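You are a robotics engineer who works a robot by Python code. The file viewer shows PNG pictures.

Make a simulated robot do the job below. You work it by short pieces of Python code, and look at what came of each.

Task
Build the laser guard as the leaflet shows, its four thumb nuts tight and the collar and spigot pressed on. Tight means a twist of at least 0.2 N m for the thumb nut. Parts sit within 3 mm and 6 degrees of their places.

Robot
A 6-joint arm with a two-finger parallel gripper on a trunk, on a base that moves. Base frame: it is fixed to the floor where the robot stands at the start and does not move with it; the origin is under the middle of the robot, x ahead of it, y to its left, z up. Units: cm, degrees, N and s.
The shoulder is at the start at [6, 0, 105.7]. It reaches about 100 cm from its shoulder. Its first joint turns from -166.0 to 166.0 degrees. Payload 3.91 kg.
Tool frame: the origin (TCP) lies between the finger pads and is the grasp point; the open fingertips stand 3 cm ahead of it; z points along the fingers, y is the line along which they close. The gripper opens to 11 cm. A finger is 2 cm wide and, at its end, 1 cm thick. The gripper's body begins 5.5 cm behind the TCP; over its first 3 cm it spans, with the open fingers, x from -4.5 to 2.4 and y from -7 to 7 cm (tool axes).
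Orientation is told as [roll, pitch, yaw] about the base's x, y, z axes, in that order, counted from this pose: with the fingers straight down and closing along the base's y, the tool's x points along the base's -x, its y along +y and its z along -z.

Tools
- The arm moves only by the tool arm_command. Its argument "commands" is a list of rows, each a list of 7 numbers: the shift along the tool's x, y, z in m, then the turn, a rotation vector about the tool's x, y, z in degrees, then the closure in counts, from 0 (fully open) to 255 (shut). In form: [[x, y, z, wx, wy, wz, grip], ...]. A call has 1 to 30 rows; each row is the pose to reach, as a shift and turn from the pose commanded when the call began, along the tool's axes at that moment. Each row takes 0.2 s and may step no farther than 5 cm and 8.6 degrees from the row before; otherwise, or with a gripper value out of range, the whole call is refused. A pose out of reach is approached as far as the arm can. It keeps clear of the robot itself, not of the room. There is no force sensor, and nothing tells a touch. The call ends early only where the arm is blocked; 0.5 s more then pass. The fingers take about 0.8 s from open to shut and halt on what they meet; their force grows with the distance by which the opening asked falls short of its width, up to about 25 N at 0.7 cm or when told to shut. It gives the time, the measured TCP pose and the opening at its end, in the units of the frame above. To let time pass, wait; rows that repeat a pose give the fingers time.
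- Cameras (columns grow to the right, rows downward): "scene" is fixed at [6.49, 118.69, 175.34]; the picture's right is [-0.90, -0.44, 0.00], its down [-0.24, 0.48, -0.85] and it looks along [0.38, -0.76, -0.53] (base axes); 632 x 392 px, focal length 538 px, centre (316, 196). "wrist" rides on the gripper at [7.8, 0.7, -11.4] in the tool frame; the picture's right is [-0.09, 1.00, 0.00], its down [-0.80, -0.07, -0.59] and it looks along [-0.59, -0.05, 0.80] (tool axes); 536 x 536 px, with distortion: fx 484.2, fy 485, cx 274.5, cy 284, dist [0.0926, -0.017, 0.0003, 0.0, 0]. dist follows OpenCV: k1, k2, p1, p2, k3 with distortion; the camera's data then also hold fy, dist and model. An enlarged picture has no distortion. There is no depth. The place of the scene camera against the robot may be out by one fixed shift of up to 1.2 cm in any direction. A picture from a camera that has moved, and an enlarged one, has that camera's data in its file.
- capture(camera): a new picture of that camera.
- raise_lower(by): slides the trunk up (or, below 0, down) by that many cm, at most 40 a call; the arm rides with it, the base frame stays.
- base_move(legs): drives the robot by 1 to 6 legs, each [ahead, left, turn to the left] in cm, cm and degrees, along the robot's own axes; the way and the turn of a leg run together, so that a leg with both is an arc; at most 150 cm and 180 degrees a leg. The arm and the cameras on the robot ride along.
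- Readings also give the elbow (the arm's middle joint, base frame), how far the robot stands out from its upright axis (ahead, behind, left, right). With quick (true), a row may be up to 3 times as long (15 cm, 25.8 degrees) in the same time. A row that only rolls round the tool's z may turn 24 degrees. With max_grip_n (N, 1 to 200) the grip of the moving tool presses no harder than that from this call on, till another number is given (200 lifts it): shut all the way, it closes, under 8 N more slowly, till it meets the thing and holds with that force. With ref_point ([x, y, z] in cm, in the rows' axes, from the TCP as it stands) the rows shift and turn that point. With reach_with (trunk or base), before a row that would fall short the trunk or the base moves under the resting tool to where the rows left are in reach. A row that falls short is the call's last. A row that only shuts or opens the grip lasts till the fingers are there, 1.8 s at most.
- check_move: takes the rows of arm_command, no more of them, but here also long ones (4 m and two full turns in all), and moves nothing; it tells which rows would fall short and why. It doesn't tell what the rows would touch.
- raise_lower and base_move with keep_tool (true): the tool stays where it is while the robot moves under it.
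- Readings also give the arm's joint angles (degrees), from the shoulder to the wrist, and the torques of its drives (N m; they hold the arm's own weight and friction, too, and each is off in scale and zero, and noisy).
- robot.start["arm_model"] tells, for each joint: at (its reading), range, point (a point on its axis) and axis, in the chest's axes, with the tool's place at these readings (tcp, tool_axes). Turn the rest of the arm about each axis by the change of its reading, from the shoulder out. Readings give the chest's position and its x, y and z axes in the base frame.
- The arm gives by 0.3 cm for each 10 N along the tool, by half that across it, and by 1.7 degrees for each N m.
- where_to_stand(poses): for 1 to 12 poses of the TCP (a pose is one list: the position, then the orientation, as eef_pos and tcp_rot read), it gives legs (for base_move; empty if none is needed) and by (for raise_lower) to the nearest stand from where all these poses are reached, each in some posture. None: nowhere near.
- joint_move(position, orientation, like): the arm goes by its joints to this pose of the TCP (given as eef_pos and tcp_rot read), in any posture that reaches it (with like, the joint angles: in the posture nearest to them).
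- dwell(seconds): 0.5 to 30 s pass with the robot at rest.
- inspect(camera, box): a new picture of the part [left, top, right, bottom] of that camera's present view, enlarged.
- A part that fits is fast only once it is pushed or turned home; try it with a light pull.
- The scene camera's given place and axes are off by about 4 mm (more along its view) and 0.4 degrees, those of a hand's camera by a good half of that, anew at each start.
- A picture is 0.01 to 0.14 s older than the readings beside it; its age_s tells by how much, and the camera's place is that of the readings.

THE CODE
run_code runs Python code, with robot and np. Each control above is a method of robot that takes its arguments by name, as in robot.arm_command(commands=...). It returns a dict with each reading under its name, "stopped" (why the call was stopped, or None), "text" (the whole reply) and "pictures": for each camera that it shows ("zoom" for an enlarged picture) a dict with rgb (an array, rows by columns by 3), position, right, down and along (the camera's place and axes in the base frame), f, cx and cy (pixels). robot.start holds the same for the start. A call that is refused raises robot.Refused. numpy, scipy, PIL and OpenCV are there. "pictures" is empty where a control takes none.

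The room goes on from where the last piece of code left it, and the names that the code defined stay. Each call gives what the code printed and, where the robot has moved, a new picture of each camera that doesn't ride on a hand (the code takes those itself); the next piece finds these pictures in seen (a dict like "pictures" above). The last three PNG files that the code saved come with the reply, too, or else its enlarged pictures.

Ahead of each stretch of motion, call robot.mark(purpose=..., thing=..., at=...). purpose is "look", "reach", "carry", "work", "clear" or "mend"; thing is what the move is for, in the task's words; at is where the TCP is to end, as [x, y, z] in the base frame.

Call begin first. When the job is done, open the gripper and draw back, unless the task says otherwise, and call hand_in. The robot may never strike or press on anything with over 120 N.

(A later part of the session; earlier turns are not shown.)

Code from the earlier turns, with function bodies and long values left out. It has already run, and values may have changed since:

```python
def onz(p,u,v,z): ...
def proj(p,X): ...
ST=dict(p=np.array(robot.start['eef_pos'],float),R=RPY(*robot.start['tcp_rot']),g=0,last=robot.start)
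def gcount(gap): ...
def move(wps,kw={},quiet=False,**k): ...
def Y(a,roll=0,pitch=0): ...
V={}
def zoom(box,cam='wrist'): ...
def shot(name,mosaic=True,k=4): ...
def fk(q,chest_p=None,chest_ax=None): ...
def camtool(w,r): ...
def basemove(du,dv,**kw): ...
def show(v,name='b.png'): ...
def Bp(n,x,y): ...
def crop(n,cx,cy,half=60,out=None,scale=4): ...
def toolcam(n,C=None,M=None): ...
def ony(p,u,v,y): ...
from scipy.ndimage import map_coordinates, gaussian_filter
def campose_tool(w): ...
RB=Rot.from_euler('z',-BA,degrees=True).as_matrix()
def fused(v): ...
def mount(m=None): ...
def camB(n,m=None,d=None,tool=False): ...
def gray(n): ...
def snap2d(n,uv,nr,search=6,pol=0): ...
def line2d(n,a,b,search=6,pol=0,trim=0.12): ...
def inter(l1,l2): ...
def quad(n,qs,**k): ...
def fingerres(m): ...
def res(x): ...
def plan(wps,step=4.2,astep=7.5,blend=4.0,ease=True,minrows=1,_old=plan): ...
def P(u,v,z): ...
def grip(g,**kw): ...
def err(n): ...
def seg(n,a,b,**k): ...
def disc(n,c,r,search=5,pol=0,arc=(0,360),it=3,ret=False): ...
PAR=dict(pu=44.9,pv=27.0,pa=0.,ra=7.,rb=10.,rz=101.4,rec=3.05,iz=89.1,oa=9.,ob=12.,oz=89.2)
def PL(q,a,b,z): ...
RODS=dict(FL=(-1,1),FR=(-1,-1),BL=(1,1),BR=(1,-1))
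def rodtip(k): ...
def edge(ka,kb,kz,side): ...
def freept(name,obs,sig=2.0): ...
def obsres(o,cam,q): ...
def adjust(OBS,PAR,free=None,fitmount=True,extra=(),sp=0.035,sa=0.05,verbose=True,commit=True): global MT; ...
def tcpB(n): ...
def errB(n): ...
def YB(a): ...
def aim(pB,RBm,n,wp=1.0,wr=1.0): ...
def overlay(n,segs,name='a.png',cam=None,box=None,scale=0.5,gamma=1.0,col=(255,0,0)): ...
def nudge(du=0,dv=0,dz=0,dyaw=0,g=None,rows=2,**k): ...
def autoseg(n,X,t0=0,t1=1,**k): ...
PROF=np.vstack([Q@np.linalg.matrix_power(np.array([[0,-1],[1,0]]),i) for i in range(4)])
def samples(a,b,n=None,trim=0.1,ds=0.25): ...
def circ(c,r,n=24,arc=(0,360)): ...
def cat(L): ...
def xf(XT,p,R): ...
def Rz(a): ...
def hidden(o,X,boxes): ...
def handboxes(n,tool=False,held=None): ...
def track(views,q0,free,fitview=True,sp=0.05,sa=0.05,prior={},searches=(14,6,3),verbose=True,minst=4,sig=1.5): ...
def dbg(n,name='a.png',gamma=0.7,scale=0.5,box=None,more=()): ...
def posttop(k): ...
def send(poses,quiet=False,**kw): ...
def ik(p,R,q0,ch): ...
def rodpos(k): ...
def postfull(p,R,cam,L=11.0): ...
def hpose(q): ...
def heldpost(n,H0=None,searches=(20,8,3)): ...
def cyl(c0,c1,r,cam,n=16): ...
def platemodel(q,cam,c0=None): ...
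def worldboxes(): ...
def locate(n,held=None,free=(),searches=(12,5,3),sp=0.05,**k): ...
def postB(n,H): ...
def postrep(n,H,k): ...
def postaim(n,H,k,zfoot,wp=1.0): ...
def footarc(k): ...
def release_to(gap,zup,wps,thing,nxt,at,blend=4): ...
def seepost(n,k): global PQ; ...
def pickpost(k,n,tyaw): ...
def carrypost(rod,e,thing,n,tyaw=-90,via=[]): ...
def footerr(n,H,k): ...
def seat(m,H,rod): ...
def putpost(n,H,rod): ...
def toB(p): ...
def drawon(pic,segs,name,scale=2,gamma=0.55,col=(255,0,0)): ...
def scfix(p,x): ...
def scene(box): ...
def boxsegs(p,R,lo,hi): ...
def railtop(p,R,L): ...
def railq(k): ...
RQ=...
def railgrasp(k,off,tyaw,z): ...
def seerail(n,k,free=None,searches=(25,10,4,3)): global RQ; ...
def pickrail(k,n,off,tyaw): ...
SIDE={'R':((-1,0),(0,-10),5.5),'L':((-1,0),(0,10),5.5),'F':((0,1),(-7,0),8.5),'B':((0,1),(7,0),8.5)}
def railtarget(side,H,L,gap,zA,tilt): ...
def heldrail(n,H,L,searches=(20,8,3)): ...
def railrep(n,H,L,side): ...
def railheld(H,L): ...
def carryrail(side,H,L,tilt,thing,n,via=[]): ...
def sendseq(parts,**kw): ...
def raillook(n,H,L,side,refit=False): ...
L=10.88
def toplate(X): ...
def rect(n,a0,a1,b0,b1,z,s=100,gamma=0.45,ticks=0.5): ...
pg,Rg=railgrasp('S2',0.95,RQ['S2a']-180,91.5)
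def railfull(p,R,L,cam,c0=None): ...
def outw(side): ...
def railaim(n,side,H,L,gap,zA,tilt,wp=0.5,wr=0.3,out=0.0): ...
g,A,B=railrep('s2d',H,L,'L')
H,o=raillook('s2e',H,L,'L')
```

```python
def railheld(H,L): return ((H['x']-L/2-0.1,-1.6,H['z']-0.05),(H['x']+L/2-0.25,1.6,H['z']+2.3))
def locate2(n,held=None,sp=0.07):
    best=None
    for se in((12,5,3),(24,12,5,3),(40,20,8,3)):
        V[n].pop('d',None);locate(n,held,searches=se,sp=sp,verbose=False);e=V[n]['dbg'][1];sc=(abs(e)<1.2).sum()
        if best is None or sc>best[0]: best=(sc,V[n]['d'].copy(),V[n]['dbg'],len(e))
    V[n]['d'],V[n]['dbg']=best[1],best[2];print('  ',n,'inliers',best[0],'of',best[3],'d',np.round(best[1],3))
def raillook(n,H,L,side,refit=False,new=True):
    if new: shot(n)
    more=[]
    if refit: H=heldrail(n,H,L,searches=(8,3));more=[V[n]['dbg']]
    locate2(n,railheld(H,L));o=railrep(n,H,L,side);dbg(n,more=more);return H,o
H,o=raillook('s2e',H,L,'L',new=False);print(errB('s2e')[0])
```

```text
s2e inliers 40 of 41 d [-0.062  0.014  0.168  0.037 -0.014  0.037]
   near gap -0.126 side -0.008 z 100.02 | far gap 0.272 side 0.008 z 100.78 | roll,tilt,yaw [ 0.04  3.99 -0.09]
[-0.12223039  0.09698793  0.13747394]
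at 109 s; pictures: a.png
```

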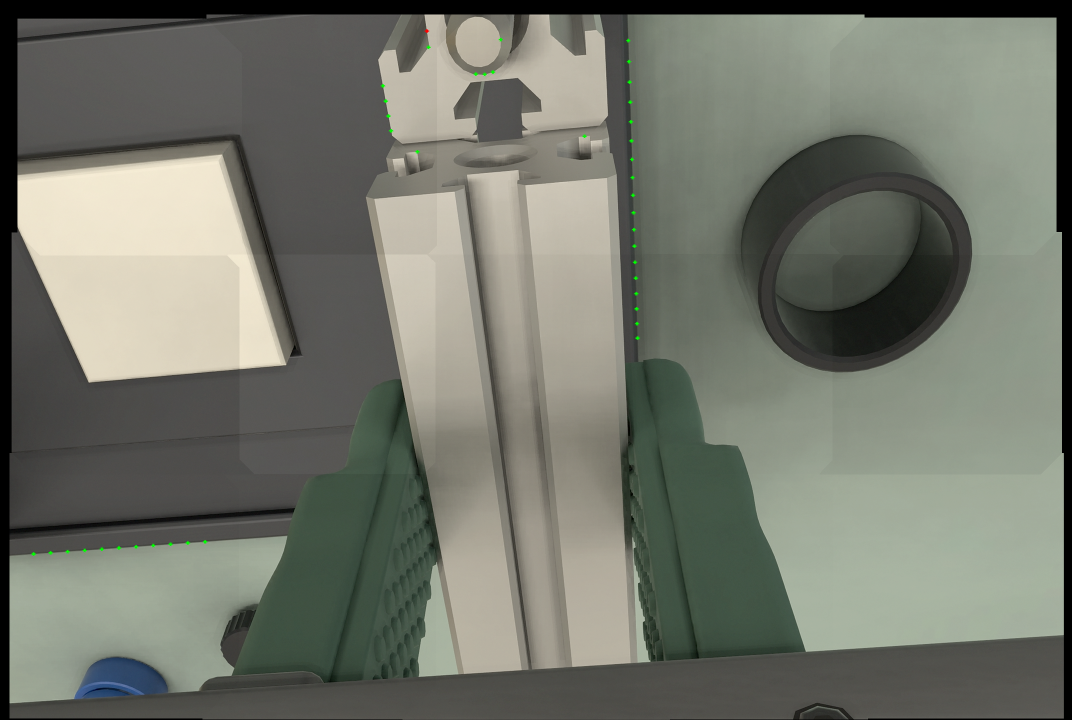

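```python
PROFO=cat([samples([*PROF[i],0],[*PROF[(i+1)%56],0],trim=0.2,ds=0.16) for i in range(56) if np.linalg.norm(PROF[i]-PROF[(i+1)%56])>0.2])
def platemodel(q,cam,c0=None):
    parts=[];o=(c0 or cam)['position'];l=Rz(-PAR['pa'])@(o-[PAR['pu'],PAR['pv'],0])
    for side,ins in(('F',l[0]>-8.5),('B',l[0]<8.5),('L',l[1]<11.5),('R',l[1]>-11.5)):
        if ins: e=edge('oa','ob','oz',side)(q);parts.append(samples(*e,n=40,trim=0.04))
    if USE.get('tile'):
        h=q['th'];C=lambda a,b:PL(q,q['ta']+a*h,q['tb']+b*h,q['tt'])
        for ins,a,b in((l[0]>-2.4,(-1,-1),(-1,1)),(l[0]<2.4,(1,-1),(1,1)),(l[1]>-2.4,(-1,-1),(1,-1)),(l[1]<2.4,(-1,1),(1,1))):
            if ins: parts.append(samples(C(*a),C(*b),n=14,trim=0.08))
    for k in RODS:
        t=rodtip(k)(q);parts.append(circ(t,0.268,n=20))
        if USE.get('posts',True): parts.append(xf(PROFO,np.array([t[0]+q.get(k+'du',0),t[1]+q.get(k+'dv',0),q['tz']]),Rz(q['pa']+q.get(k+'a',0))))
    return cat(parts)
USE=dict(tile=True);PAR.update(ta=0.,tb=0.,th=2.85,tt=90.45)
def gradimg(n):
    v=V[n]
    if 'grad' not in v:
        g=gaussian_filter(v['big']['rgb'].astype(np.float32),(1.8,1.8,0));v['grad']=(np.gradient(g,axis=1).mean(2),np.gradient(g,axis=0).mean(2))
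    return v['grad']
def gridinit(n,XT,boxes,cam,rng=0.3,st=0.02,sp=0.1):
    """shift of the camera that lays the model on the strongest edges"""
    X,T=XT;uv=proj(cam,X);t=proj(cam,X+0.01*T)-uv;t/=np.linalg.norm(t,axis=1)[:,None];nr=np.stack([-t[:,1],t[:,0]],1)
    ok=(uv[:,0]>60)&(uv[:,0]<2090)&(uv[:,1]>60)&(uv[:,1]<1410)&((X-cam['position'])@cam['along']>1)&~hidden(cam['position'],X,boxes)
    X,uv,nr=X[ok],uv[ok],nr[ok];J=np.stack([((proj(cam,X-0.01*e)-uv)*nr).sum(1)/0.01 for e in np.eye(3)],1)
    gx,gy=gradimg(n);s=np.arange(-120,120.1,0.5);Q=uv[:,None]+s[None,:,None]*nr[:,None]-.5
    G=abs(map_coordinates(gx,[Q[...,1],Q[...,0]],order=1)*nr[:,:1]+map_coordinates(gy,[Q[...,1],Q[...,0]],order=1)*nr[:,1:]);G=np.minimum(G,3.0)/3
    ax=np.arange(-rng,rng+1e-6,st);D=np.stack(np.meshgrid(ax,ax,ax,indexing='ij'),-1).reshape(-1,3)
    I=np.clip(((D@J.T+120)*2).round().astype(int),0,len(s)-1);sc=G[np.arange(len(X))[None],I].sum(1)-0.5*(D**2).sum(1)/sp**2
    return D[sc.argmax()]
def locate2(n,held=None,sp=0.07,free=()):
    V[n].pop('d',None);c0=camB(n);bx=handboxes(n,held=held)+worldboxes()
    V[n]['d']=np.r_[gridinit(n,platemodel(PAR,c0,c0),bx,c0),0,0,0]
    return locate(n,held,searches=(6,3),sp=sp,free=free)
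_shot0=shot
def shot(name,**k):
    for n in list(V)[:-6]: V[n].pop('gray',None);V[n].pop('grad',None)
    return _shot0(name,**k)
for n in('s1d','s1e','s2d','s2e'):
    q=locate2(n,railheld(H,L),free=['ta','tb','tt'])
railrep('s2e',H,L,'L');dbg('s2e');print(errB('s2e')[0])
```

```text
s1d pts 72 med 0.12 in 1.0 d [-0.085 -0.019 -0.034 -0.017  0.039  0.034] +- [0.006 0.007 0.027]
   {'ta': (2645.605, 3.95), 'tb': (2598.923, 4.517), 'tt': (-5466.967, 2.33)}
   s1e pts 85 med 0.19 in 0.95 d [ 0.043  0.014 -0.046 -0.038  0.096  0.049] +- [0.006 0.005 0.021]
   {'ta': (316484.25, 418.496), 'tb': (300468.942, 598.847), 'tt': (-606975.549, 293.413)}
   s2d pts 44 med 0.22 in 1.0 d [ 0.055 -0.045  0.035  0.01   0.028 -0.013] +- [0.006 0.006 0.027]
   {'ta': (-3109.06, 0.0), 'tb': (3615.552, 0.0), 'tt': (6613.577, 0.0)}
   s2e pts 64 med 0.23 in 0.83 d [ 0.116 -0.019 -0.003  0.038  0.048 -0.013] +- [0.006 0.005 0.02 ]
   {'ta': (-1808.921, 0.0), 'tb': (2008.182, 0.0), 'tt': (3568.401, 0.0)}
   near gap 0.048 side 0.025 z 99.85 | far gap 0.098 side 0.050 z 100.60 | roll,tilt,yaw [ 0.04  3.93 -0.14]
[ 0.05611256  0.06339407 -0.03293864]
at 109 s; pictures: a.png
```

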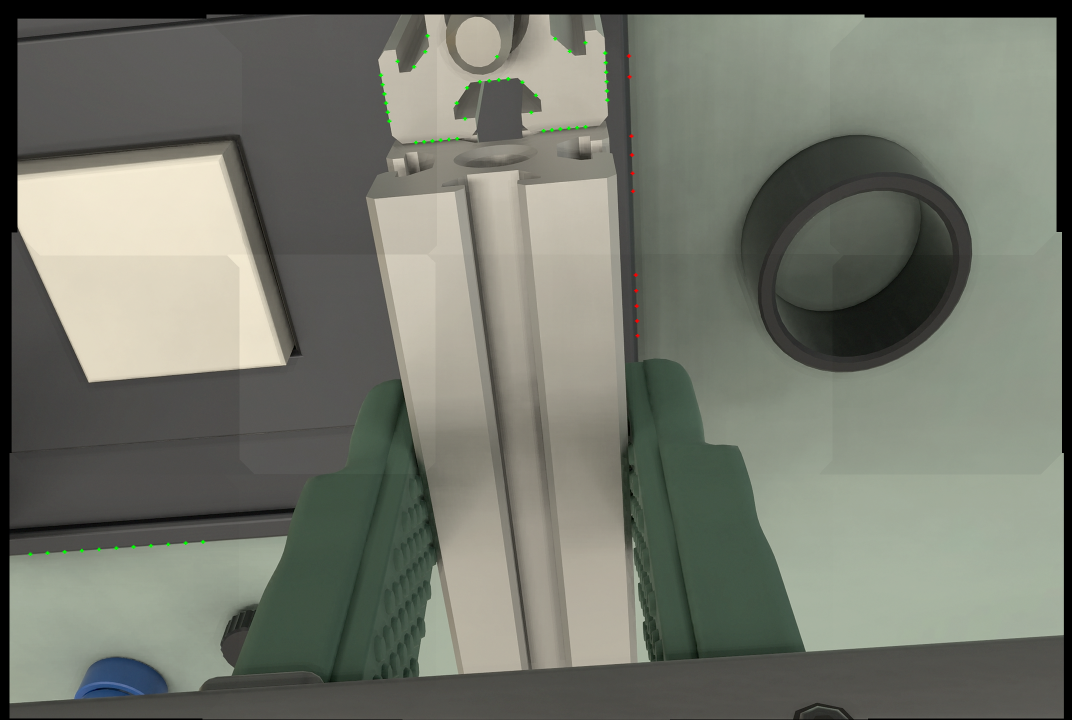

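```python
USE['tile']=False
def level(n,side,H,L,tilt):
    k=4;sendseq([([railaim(n,side,H,L,-0.04,99.8-0.05*i,tilt*(k-1-i)/k,wp=0.4,wr=0)],dict(minrows=1)) for i in range(k)]+[([railaim(n,side,H,L,0.0,99.2,0,wp=0.3,wr=0)],dict(minrows=1))])
level('s2e','L',H,L,4)
H2,o=raillook('s2f',H,L,'L');print(errB('s2f')[0])
Zs=scene([280,175,370,250]);drawon(Zs,[],'b.png',gamma=0.7,scale=1.5)
for n,qs in(('s1d',[(1015,265),(807,285)]),('s2e',[(89,382),(286,365),(15,222)]),('p1f',[(827,483),(838,347)])):
    for z in(90.4,90.6): print(n,z,[np.round(toplate(onz(camB(n),2*x,2*y,z))[:2],2) for x,y in qs])
```

```text
t 109.8 B [ 43.28  37.32 102.77] rpy [-0.2, -0.1, -20.5] gap 2.97 | meas-cmd [ 0.02  0.07 -0.02] [-0.09  0.1  -0.13] stopped None
   q [24.9, 21.3, 0.0, 102.7, -0.2, 55.7, -4.7] tq [-1.41, -8.81, 0.66, -5.54, -0.8, 0.04, 0.07]
   s2f pts 53 med 0.47 in 0.96 d [ 0.079  0.003  0.11   0.026  0.066 -0.033] +- [0.005 0.005 0.022]
   near gap 0.074 side -0.020 z 99.23 | far gap 0.046 side 0.005 z 99.21 | roll,tilt,yaw [ 0.03 -0.09 -0.13]
[0.09641783 0.03142372 0.01190826]
s1d 90.4 [array([2.86, 2.87]), array([ 2.89, -2.76])]
s1d 90.6 [array([2.76, 2.78]), array([ 2.8 , -2.81])]
s2e 90.4 [array([ 2.89, -2.94]), array([2.87, 2.68]), array([-1.65, -2.99])]
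s2e 90.6 [array([ 2.78, -2.82]), array([2.76, 2.75]), array([-1.72, -2.87])]
p1f 90.4 [array([ 2.87, -3.03]), array([2.81, 2.56])]
p1f 90.6 [array([ 2.81, -2.9 ]), array([2.76, 2.65])]
at 110 s; pictures: scene, a.png, b.png
```

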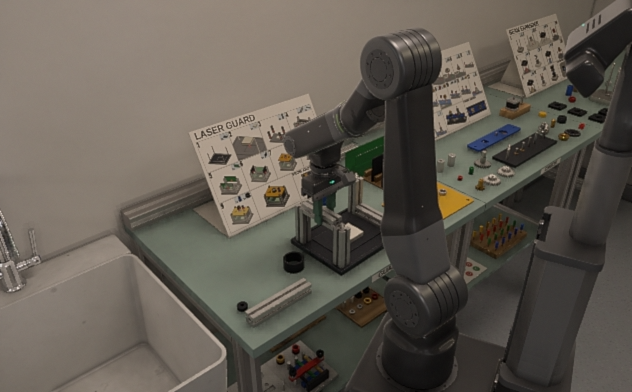

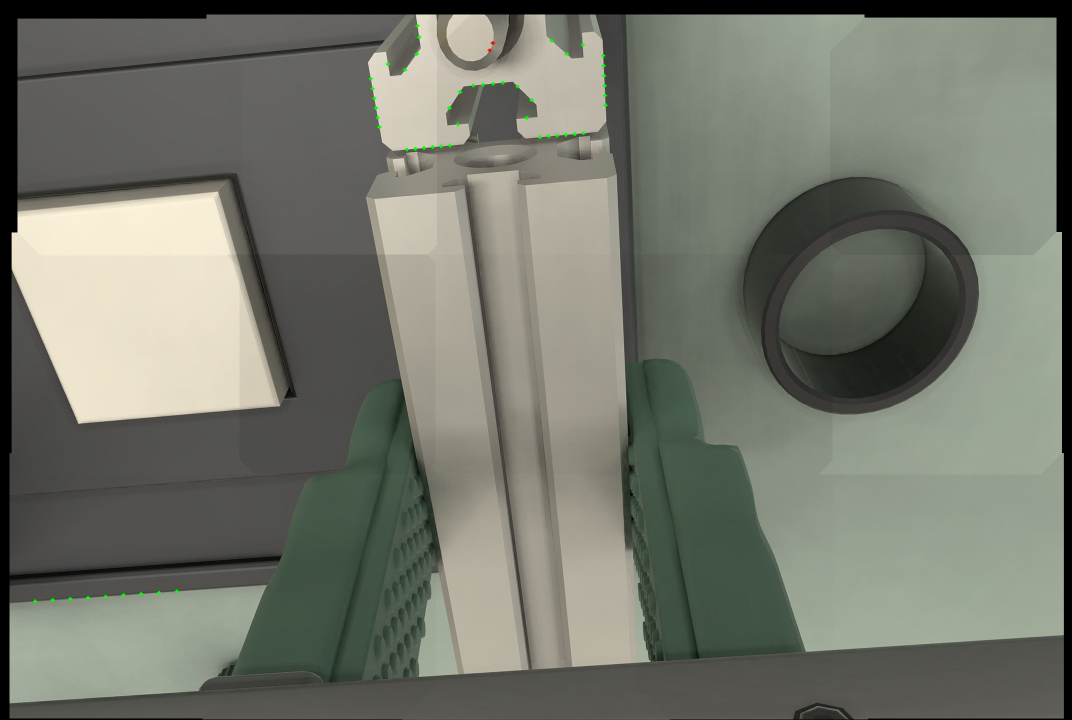

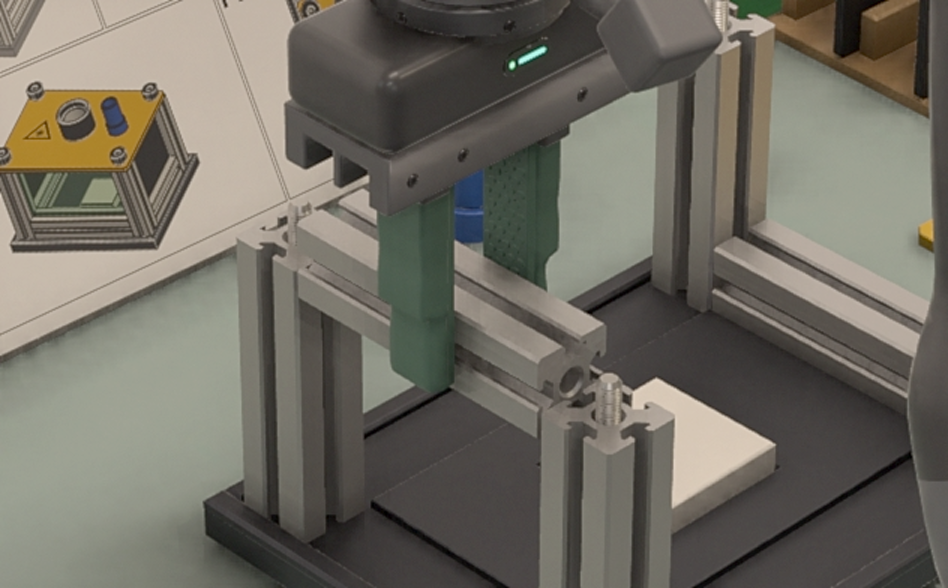

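```python
move([railaim('s2f','L',H,L,0.06,90.05,0,wp=0.0,wr=0,out=0.08)],step=2.2)
H2,o=raillook('s2g',H,L,'L');print(errB('s2g')[0])
```

```text
t 111.5 B [43.24 37.57 93.54] rpy [-0.2, -0.1, -20.5] gap 2.97 | meas-cmd [-0.09  0.21 -0.09] [-0.09  0.1  -0.13] stopped None
   q [24.7, 32.1, 0.0, 107.7, -0.2, 39.9, -4.4] tq [-0.87, -10.28, 0.6, -4.17, -0.58, 0.18, 0.04]
   s2g pts 58 med 0.14 in 0.97 d [ 0.053 -0.054  0.031  0.007 -0.006  0.004] +- [0.006 0.007 0.005]
   near gap 0.123 side -0.211 z 89.94 | far gap -0.003 side -0.196 z 89.94 | roll,tilt,yaw [-0.02 -0.02 -0.08]
[ 0.06211793  0.12426199 -0.10684924]
at 111 s; pictures: scene, a.png
```

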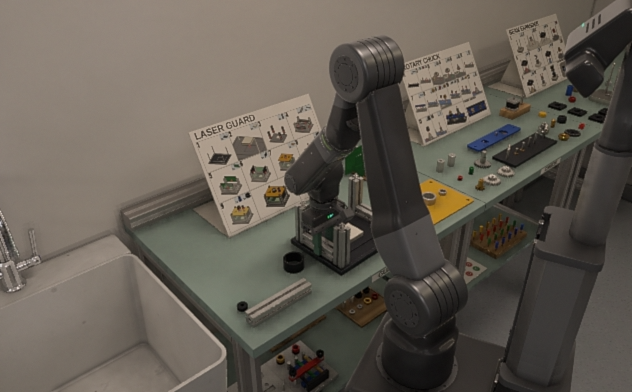

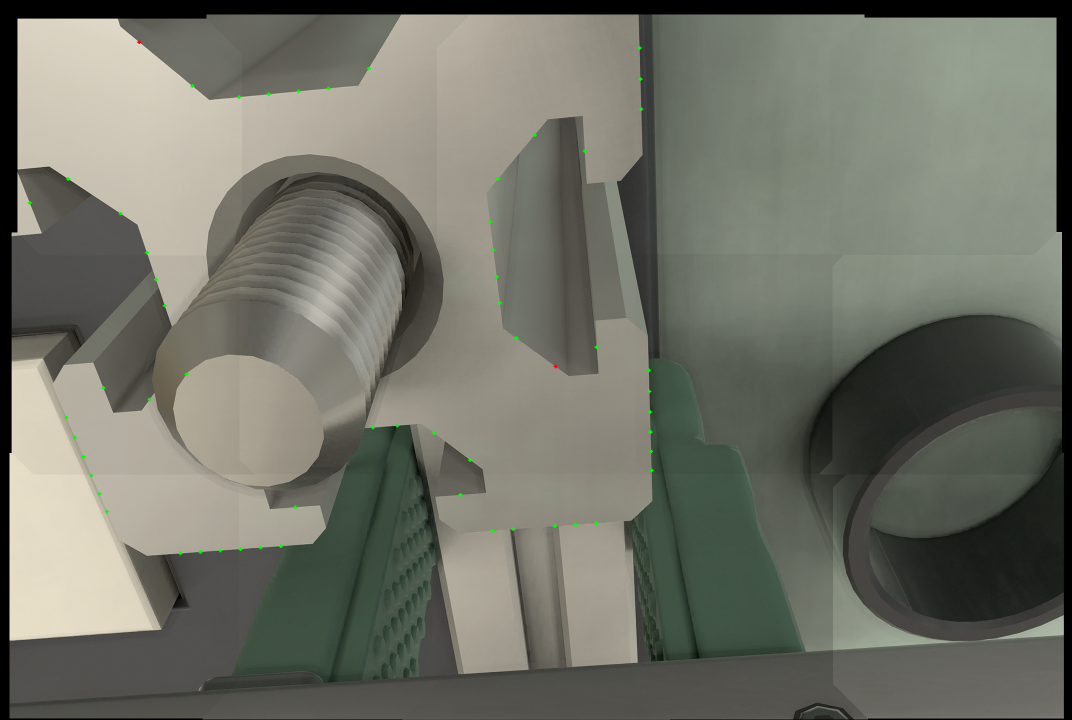

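```python
a=railaim('s2g','L',H,L,0.06,89.75,0,wp=0.8,wr=0,out=0.07);b=railaim('s2g','L',H,L,0.06,89.15,0,wp=0.7,wr=0,out=0.03)
sendseq([([a],dict(minrows=2)),([b],dict(minrows=2))])
H2,o=raillook('s2h',H,L,'L');print(errB('s2h')[0])
```

```text
t 112.6 B [43.36 37.22 92.98] rpy [-0.1, -0.1, -20.5] gap 2.97 | meas-cmd [ 0.07 -0.    0.17] [ 0.01  0.1  -0.13] stopped None
   q [25.1, 32.9, 0.0, 107.8, -0.1, 39.0, -4.9] tq [-0.87, -9.2, 0.55, -3.54, -0.66, 0.07, 0.01]
   s2h pts 58 med 0.19 in 0.97 d [ 0.071 -0.026  0.062  0.001 -0.006  0.014] +- [0.006 0.007 0.004]
   near gap 0.176 side 0.011 z 89.34 | far gap -0.056 side 0.032 z 89.34 | roll,tilt,yaw [-0.07 -0.   -0.11]
[0.16038693 0.03511994 0.11822091]
at 113 s; pictures: scene, a.png
```

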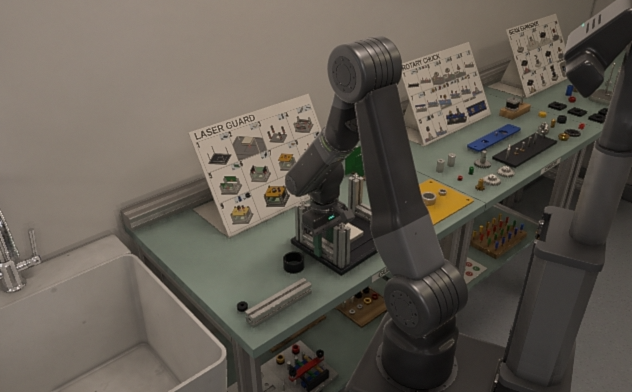

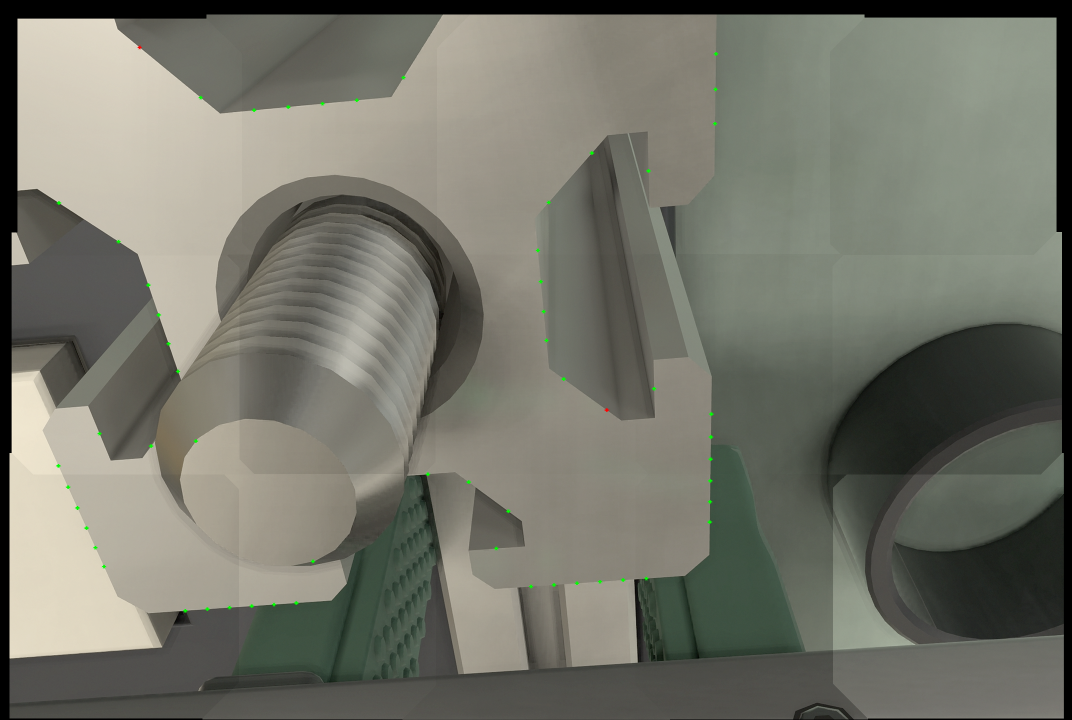

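```python
RQ.update(L1u=37.05,L1v=57.3,L1a=88.7,L1L=16.88,rt=90.8)
pg,Rg=railgrasp('L1',3.5,RQ['L1a']-180,91.5)
release_to(4.4,107,[(P(39.5,53,107),Y(-65),None),(P(pg[0],pg[1]+0.7,101),RB.T@Rg,None),(P(pg[0],pg[1]+0.7,98.5),None,None)],'second short rail','first long rail',RB.T@pg,blend=3)
shot('l1a');seerail('l1a','L1',searches=(25,12,6,3));print(tcpB('l1a')[0],err('l1a'))
```

```text
t 117.7 B [37.27 61.45 98.32] rpy [-0.1, -0.1, -112.9] gap 4.38 | meas-cmd [ 0.14 -0.05 -0.18] [-0.1  0.1 -0.2] stopped None
   q [-15.1, 22.3, 0.0, 111.3, 0.0, 46.5, 127.6] tq [-0.91, -7.34, 0.6, -4.49, -0.59, 0.09, 0.04]
   l1a pts 130 med 0.1 in 0.98
   {'rt': (90.822, 0.027), 'L1u': (36.956, 0.003), 'L1v': (57.202, 0.009), 'L1a': (88.923, 0.024)}
[37.2247986  61.51611742 98.40043635] (array([ 0.1 ,  0.02, -0.1 ]), array([-0.11,  0.11, -0.15]))
at 118 s; pictures: scene, a.png
```

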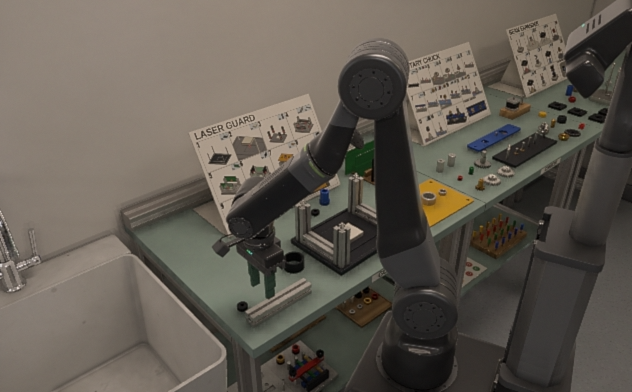

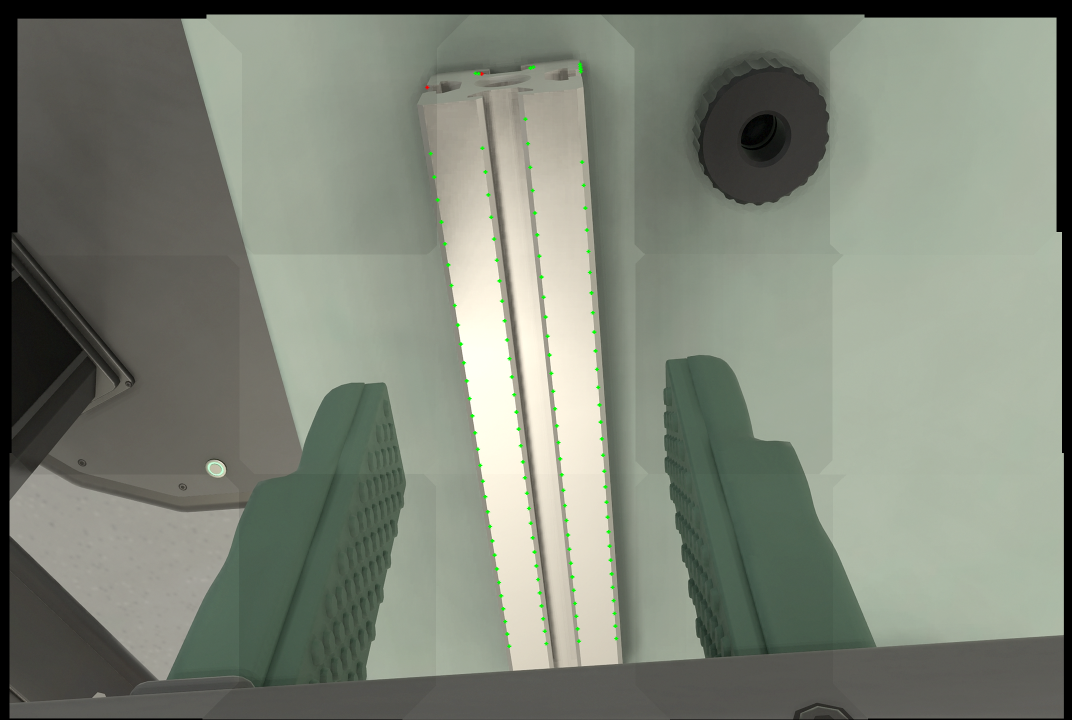

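```python
RQ['L1v']=57.27;L=16.88
def carryrail(side,H,L,tilt,thing,n,via=[]):
    pt,Rt=railtarget(side,H,L,0.45,101.1,tilt);pf,_=railtarget(side,H,L,0.06,89.3,0)
    robot.mark(purpose='carry',thing=thing,at=(RB.T@pf).tolist())
    move([(ST['p']*[1,1,0]+[0,0,108.5],None,None)]+via+[(RB.T@(pt+[0,0,3.5]),RB.T@Rt,None),(RB.T@pt,None,None)],blend=3,quiet=True)
    shot(n);H=heldrail(n,H,L);m1=V[n]['dbg'];locate2(n,railheld(H,L));railrep(n,H,L,side);dbg(n,more=[m1]);return H
H=pickrail('L1','l1a',3.5,RQ['L1a']-180)
H=carryrail('F',H,L,3,'first long rail','l1d')
```

```text
t 119.7 B [37.34 60.72 91.57] rpy [-0.1, 0.0, -112.4] gap 2.99 | meas-cmd [ 0.35 -0.04  0.03] [0.   0.1  0.08] stopped None
   q [-14.0, 31.7, 0.0, 114.9, 0.1, 33.4, 126.0] tq [-1.08, -8.13, 0.32, -2.97, -0.51, 0.3, 0.01]
   l1d pts 101 med 0.05 in 1.0
   {'x': (-3.488, 0.018), 'y': (-0.036, 0.005), 'z': (0.751, 0.04), 'rx': (-0.019, 0.133), 'ry': (0.05, 0.42), 'rz': (0.464, 0.053)}
   l1d pts 20 med 0.18 in 0.95 d [ 0.106 -0.038 -0.031 -0.003 -0.009  0.001] +- [0.012 0.013 0.059]
   near gap 0.232 side -0.063 z 101.18 | far gap -0.093 side 0.122 z 101.96 | roll,tilt,yaw [ 0.05  2.65 -0.63]
at 123 s; pictures: scene, a.png
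```

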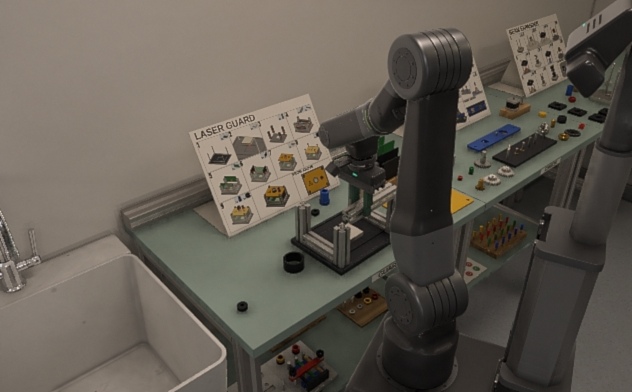

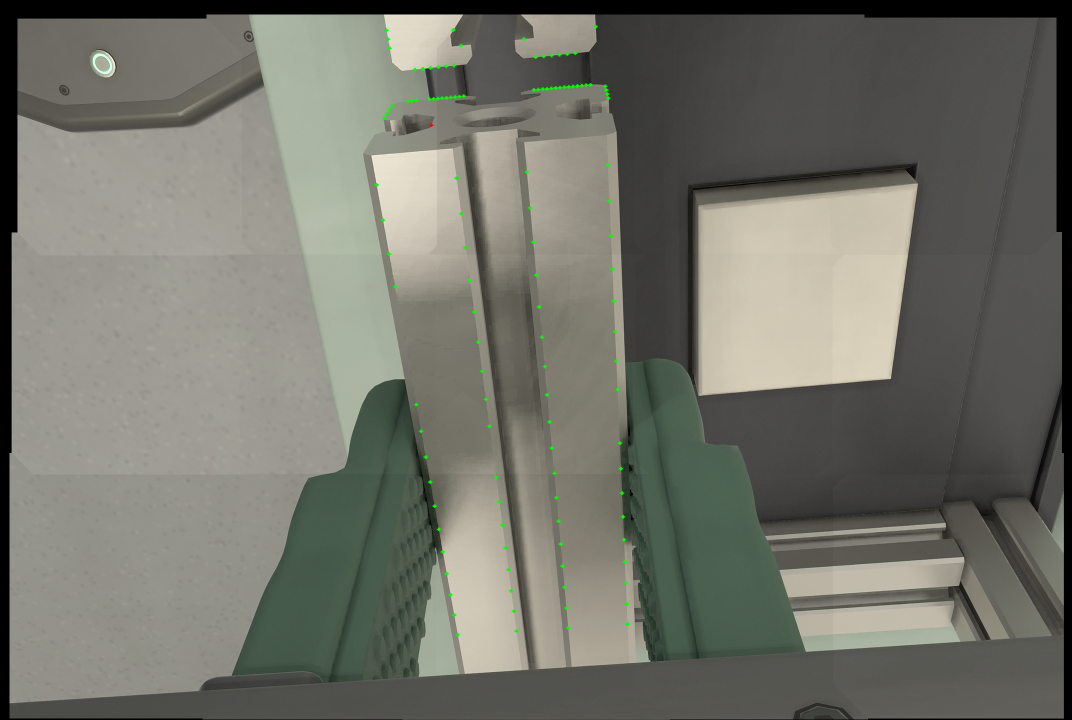

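```python
PAR.update(th=2.8,tt=90.55)
sendseq([([railaim('l1d','F',H,L,0.35,99.85,3)],dict(minrows=2)),([railaim('l1d','F',H,L,-0.03,99.85,3)],dict(minrows=2))])
H,o=raillook('l1e',H,L,'F');print(errB('l1e')[0])
```

```text
t 124.4 B [ 37.26  30.86 103.71] rpy [-0.1, -3.5, -110.2] gap 2.99 | meas-cmd [-0.1  -0.   -0.09] [-0.36  0.07 -0.19] stopped None
   q [34.5, 15.9, 0.0, 108.6, -4.1, 54.7, 77.6] tq [-2.21, -6.98, 0.48, -5.24, -0.4, 0.24, 0.06]
   l1e pts 31 med 0.12 in 0.87 d [ 0.087  0.036 -0.013  0.    -0.002 -0.002] +- [0.006 0.007 0.026]
   near gap 0.026 side -0.043 z 99.72 | far gap 0.123 side -0.019 z 100.70 | roll,tilt,yaw [-0.01  3.34 -0.08]
[ 0.04502991  0.06108759 -0.05483365]
at 124 s; pictures: scene, a.png
```

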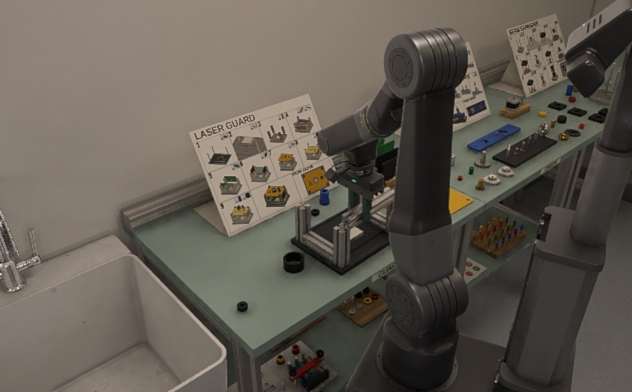

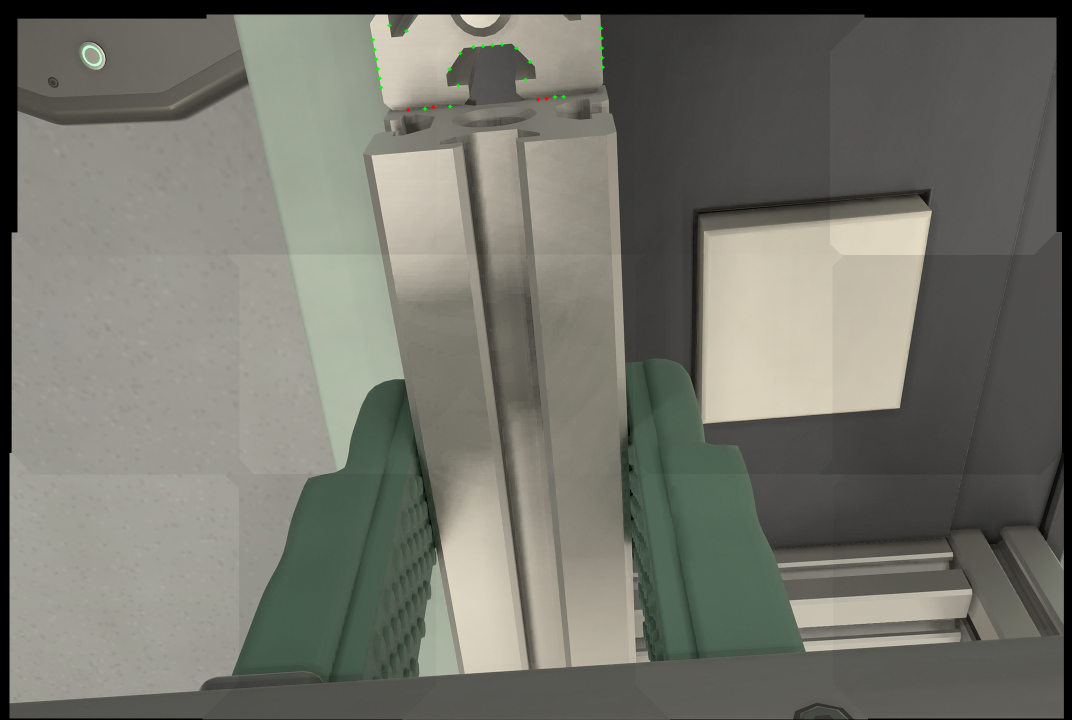

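```python
def heldcheck(n,H,L):
    hb=handboxes(n,tool=True)[:1];c0=camB(n,tool=True)
    return track({n:(lambda q,c:railfull(*hpose(q),L,c0),hb,True)},H,['y','z','ry','rz'],fitview=False,searches=(10,4,3),minst=3)
level('l1e','F',H,L,3)
H2,o=raillook('l1f',H,L,'F');print(errB('l1f')[0]);heldcheck('l1f',H,L)
Zs=scene([320,165,410,240]);drawon(Zs,[],'b.png',gamma=0.7,scale=1.5)
```

```text
t 125.7 B [ 37.4   30.82 103.07] rpy [0.1, -0.3, -110.2] gap 2.99 | meas-cmd [0.05 0.12 0.11] [-0.25 -0.12 -0.14] stopped None
   q [36.5, 17.1, 0.0, 107.7, -0.4, 55.0, 73.5] tq [-2.11, -6.79, 0.66, -5.47, -0.05, 0.45, 0.04]
   l1f pts 33 med 0.13 in 1.0 d [ 0.025 -0.018  0.06   0.002  0.001  0.005] +- [0.006 0.005 0.025]
   near gap 0.004 side -0.013 z 99.36 | far gap 0.116 side 0.028 z 99.43 | roll,tilt,yaw [-0.07  0.23 -0.14]
[0.0097396  0.02959298 0.1630851 ]
   l1f pts 67 med 0.09 in 1.0
   {'y': (-0.035, 0.005), 'z': (0.749, 0.027), 'ry': (0.03, 0.241), 'rz': (0.458, 0.044)}
at 126 s; pictures: scene, a.png, b.png
```

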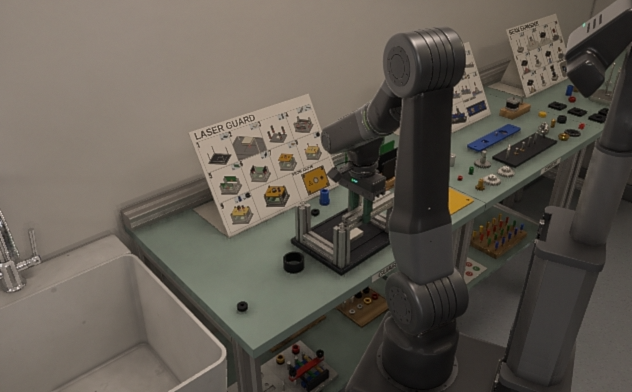

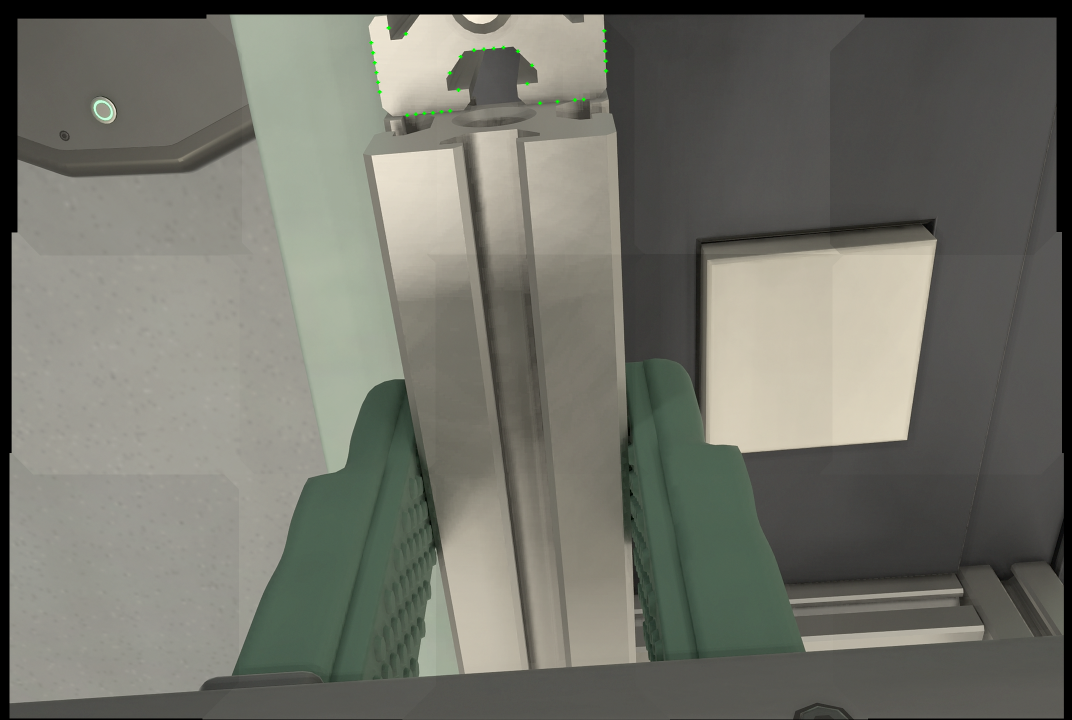

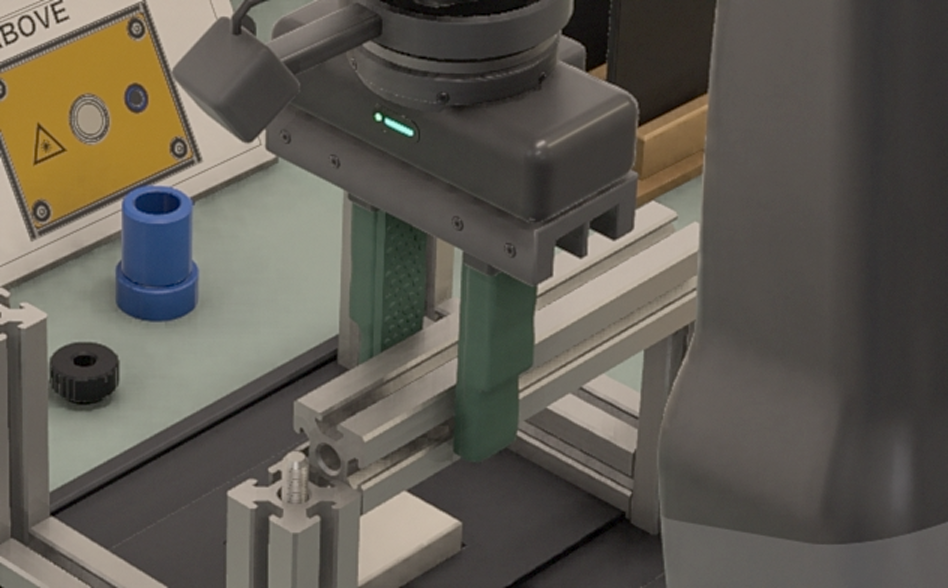

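```python
move([railaim('l1f','F',H,L,0.06,90.1,0,wp=0.0,wr=0,out=0.06)],step=2.2)
H2,o=raillook('l1g',H,L,'F');print(errB('l1g')[0])
```

```text
t 127.3 B [37.2  30.56 93.65] rpy [-0.2, -0.1, -110.2] gap 2.99 | meas-cmd [-0.11 -0.1  -0.2 ] [-0.05  0.18 -0.14] stopped None
   q [37.0, 29.0, 0.0, 113.1, -0.2, 37.9, 73.0] tq [-1.14, -9.48, 0.49, -4.19, -0.61, 0.14, 0.0]
   l1g pts 48 med 0.14 in 0.92 d [-0.007  0.09   0.044 -0.005 -0.002  0.003] +- [0.007 0.006 0.006]
   near gap 0.114 side 0.086 z 89.99 | far gap 0.006 side 0.118 z 90.02 | roll,tilt,yaw [ 0.02  0.09 -0.11]
[-0.03285333 -0.04831454 -0.10012571]
at 127 s; pictures: scene, a.png
```

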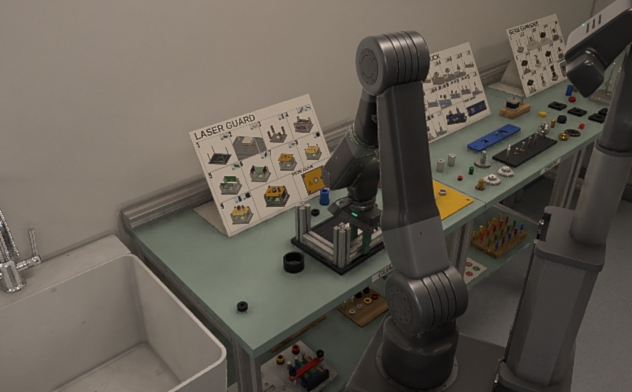

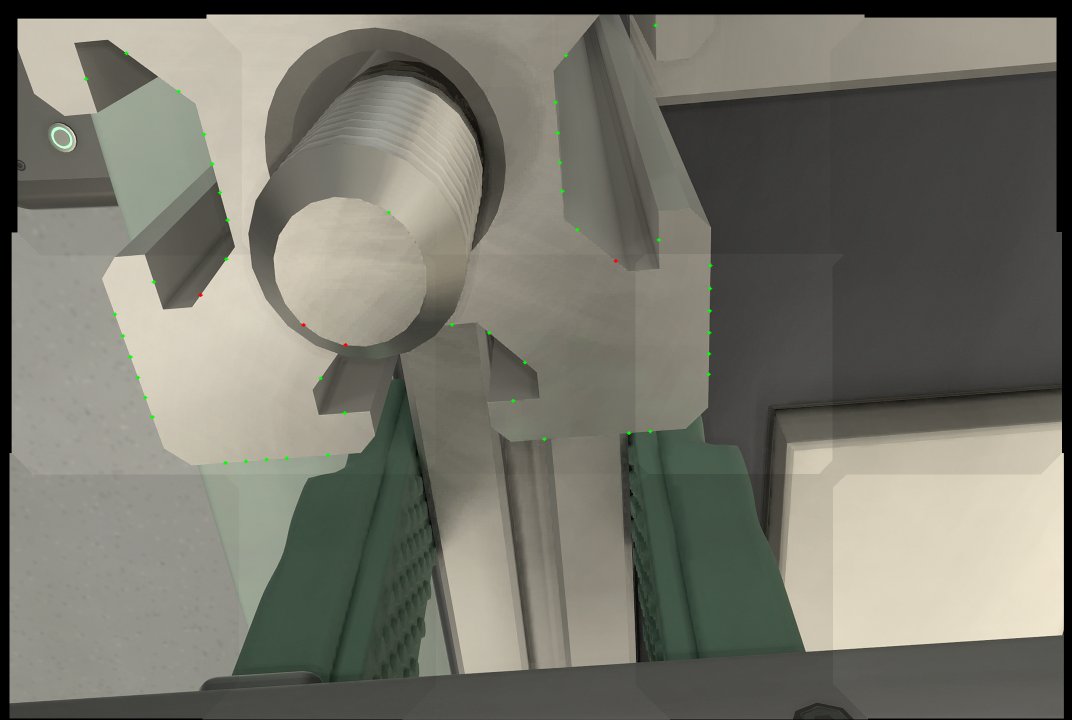

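```python
a=railaim('l1g','F',H,L,0.06,89.65,0,wp=0.7,wr=0,out=0.08);b=railaim('l1g','F',H,L,0.06,89.15,0,wp=0.5,wr=0,out=0.03)
sendseq([([a],dict(minrows=2)),([b],dict(minrows=2))])
H2,o=raillook('l1h',H,L,'F');print(errB('l1h')[0]);heldcheck('l1h',H,L)
```

```text
t 128.3 B [37.26 30.71 93.06] rpy [-0.2, -0.1, -110.2] gap 2.99 | meas-cmd [-0.09  0.03  0.11] [-0.05  0.18 -0.14] stopped None
   q [36.7, 30.0, 0.0, 113.3, -0.3, 36.7, 73.3] tq [-1.21, -8.29, 0.71, -3.79, -0.35, -0.03, 0.05]
   l1h pts 47 med 0.11 in 0.94 d [ 0.023  0.02   0.079 -0.004  0.003  0.001] +- [0.006 0.006 0.005]
   near gap -0.013 side -0.050 z 89.32 | far gap 0.133 side -0.015 z 89.34 | roll,tilt,yaw [ 0.06  0.06 -0.12]
[0.05638355 0.05400463 0.12881342]
   l1h pts 33 med 0.35 in 0.88
   {'y': (-0.059, 0.01), 'z': (0.9, 0.044), 'ry': (3.703, 0.891), 'rz': (1.092, 0.237)}
at 128 s; pictures: scene, a.png
```

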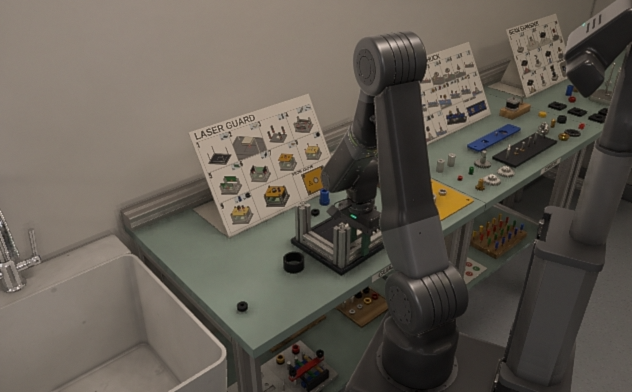

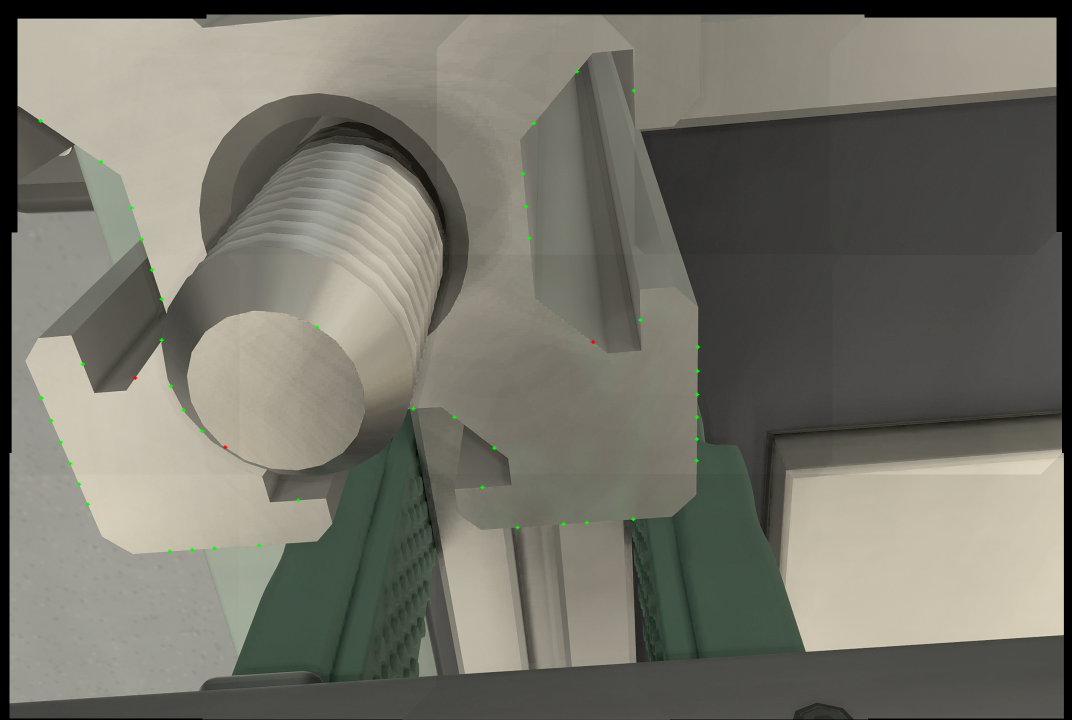

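```python
robot.mark(purpose='clear',thing='first long rail',at=(ST['p']*[1,1,0]+[0,0,115]).tolist())
grip(gcount(4.4),quiet=True)
move([(ST['p']*[1,1,0]+[0,0,105.5],None,None),(P(39,35,115),Y(-20),None)],blend=0,astep=14,kw=dict(quick=True))
shot('fr1');USE['tile']=True;locate2('fr1',free=['ta','tb','tt','th']);dbg('fr1')
```

```text
t 131.6 B [ 39.05  35.14 114.99] rpy [0.0, -0.2, -41.6] gap 4.39 | meas-cmd [ 0.05  0.14 -0.01] [-0.07 -0.19 -0.2 ] stopped None
   q [29.0, 7.6, 0.0, 96.1, 0.0, 76.1, 12.1] tq [-0.85, -4.49, 0.7, -7.2, -0.77, 0.1, 0.08]
   fr1 pts 118 med 0.14 in 0.97 d [-0.013  0.017  0.039 -0.017  0.029  0.027] +- [0.008 0.011 0.019]
   {'ta': (-143.273, 0.0), 'tb': (141.863, 0.0), 'tt': (231.662, 0.0), 'th': (87.482, 0.0)}
at 132 s; pictures: scene, a.png
```

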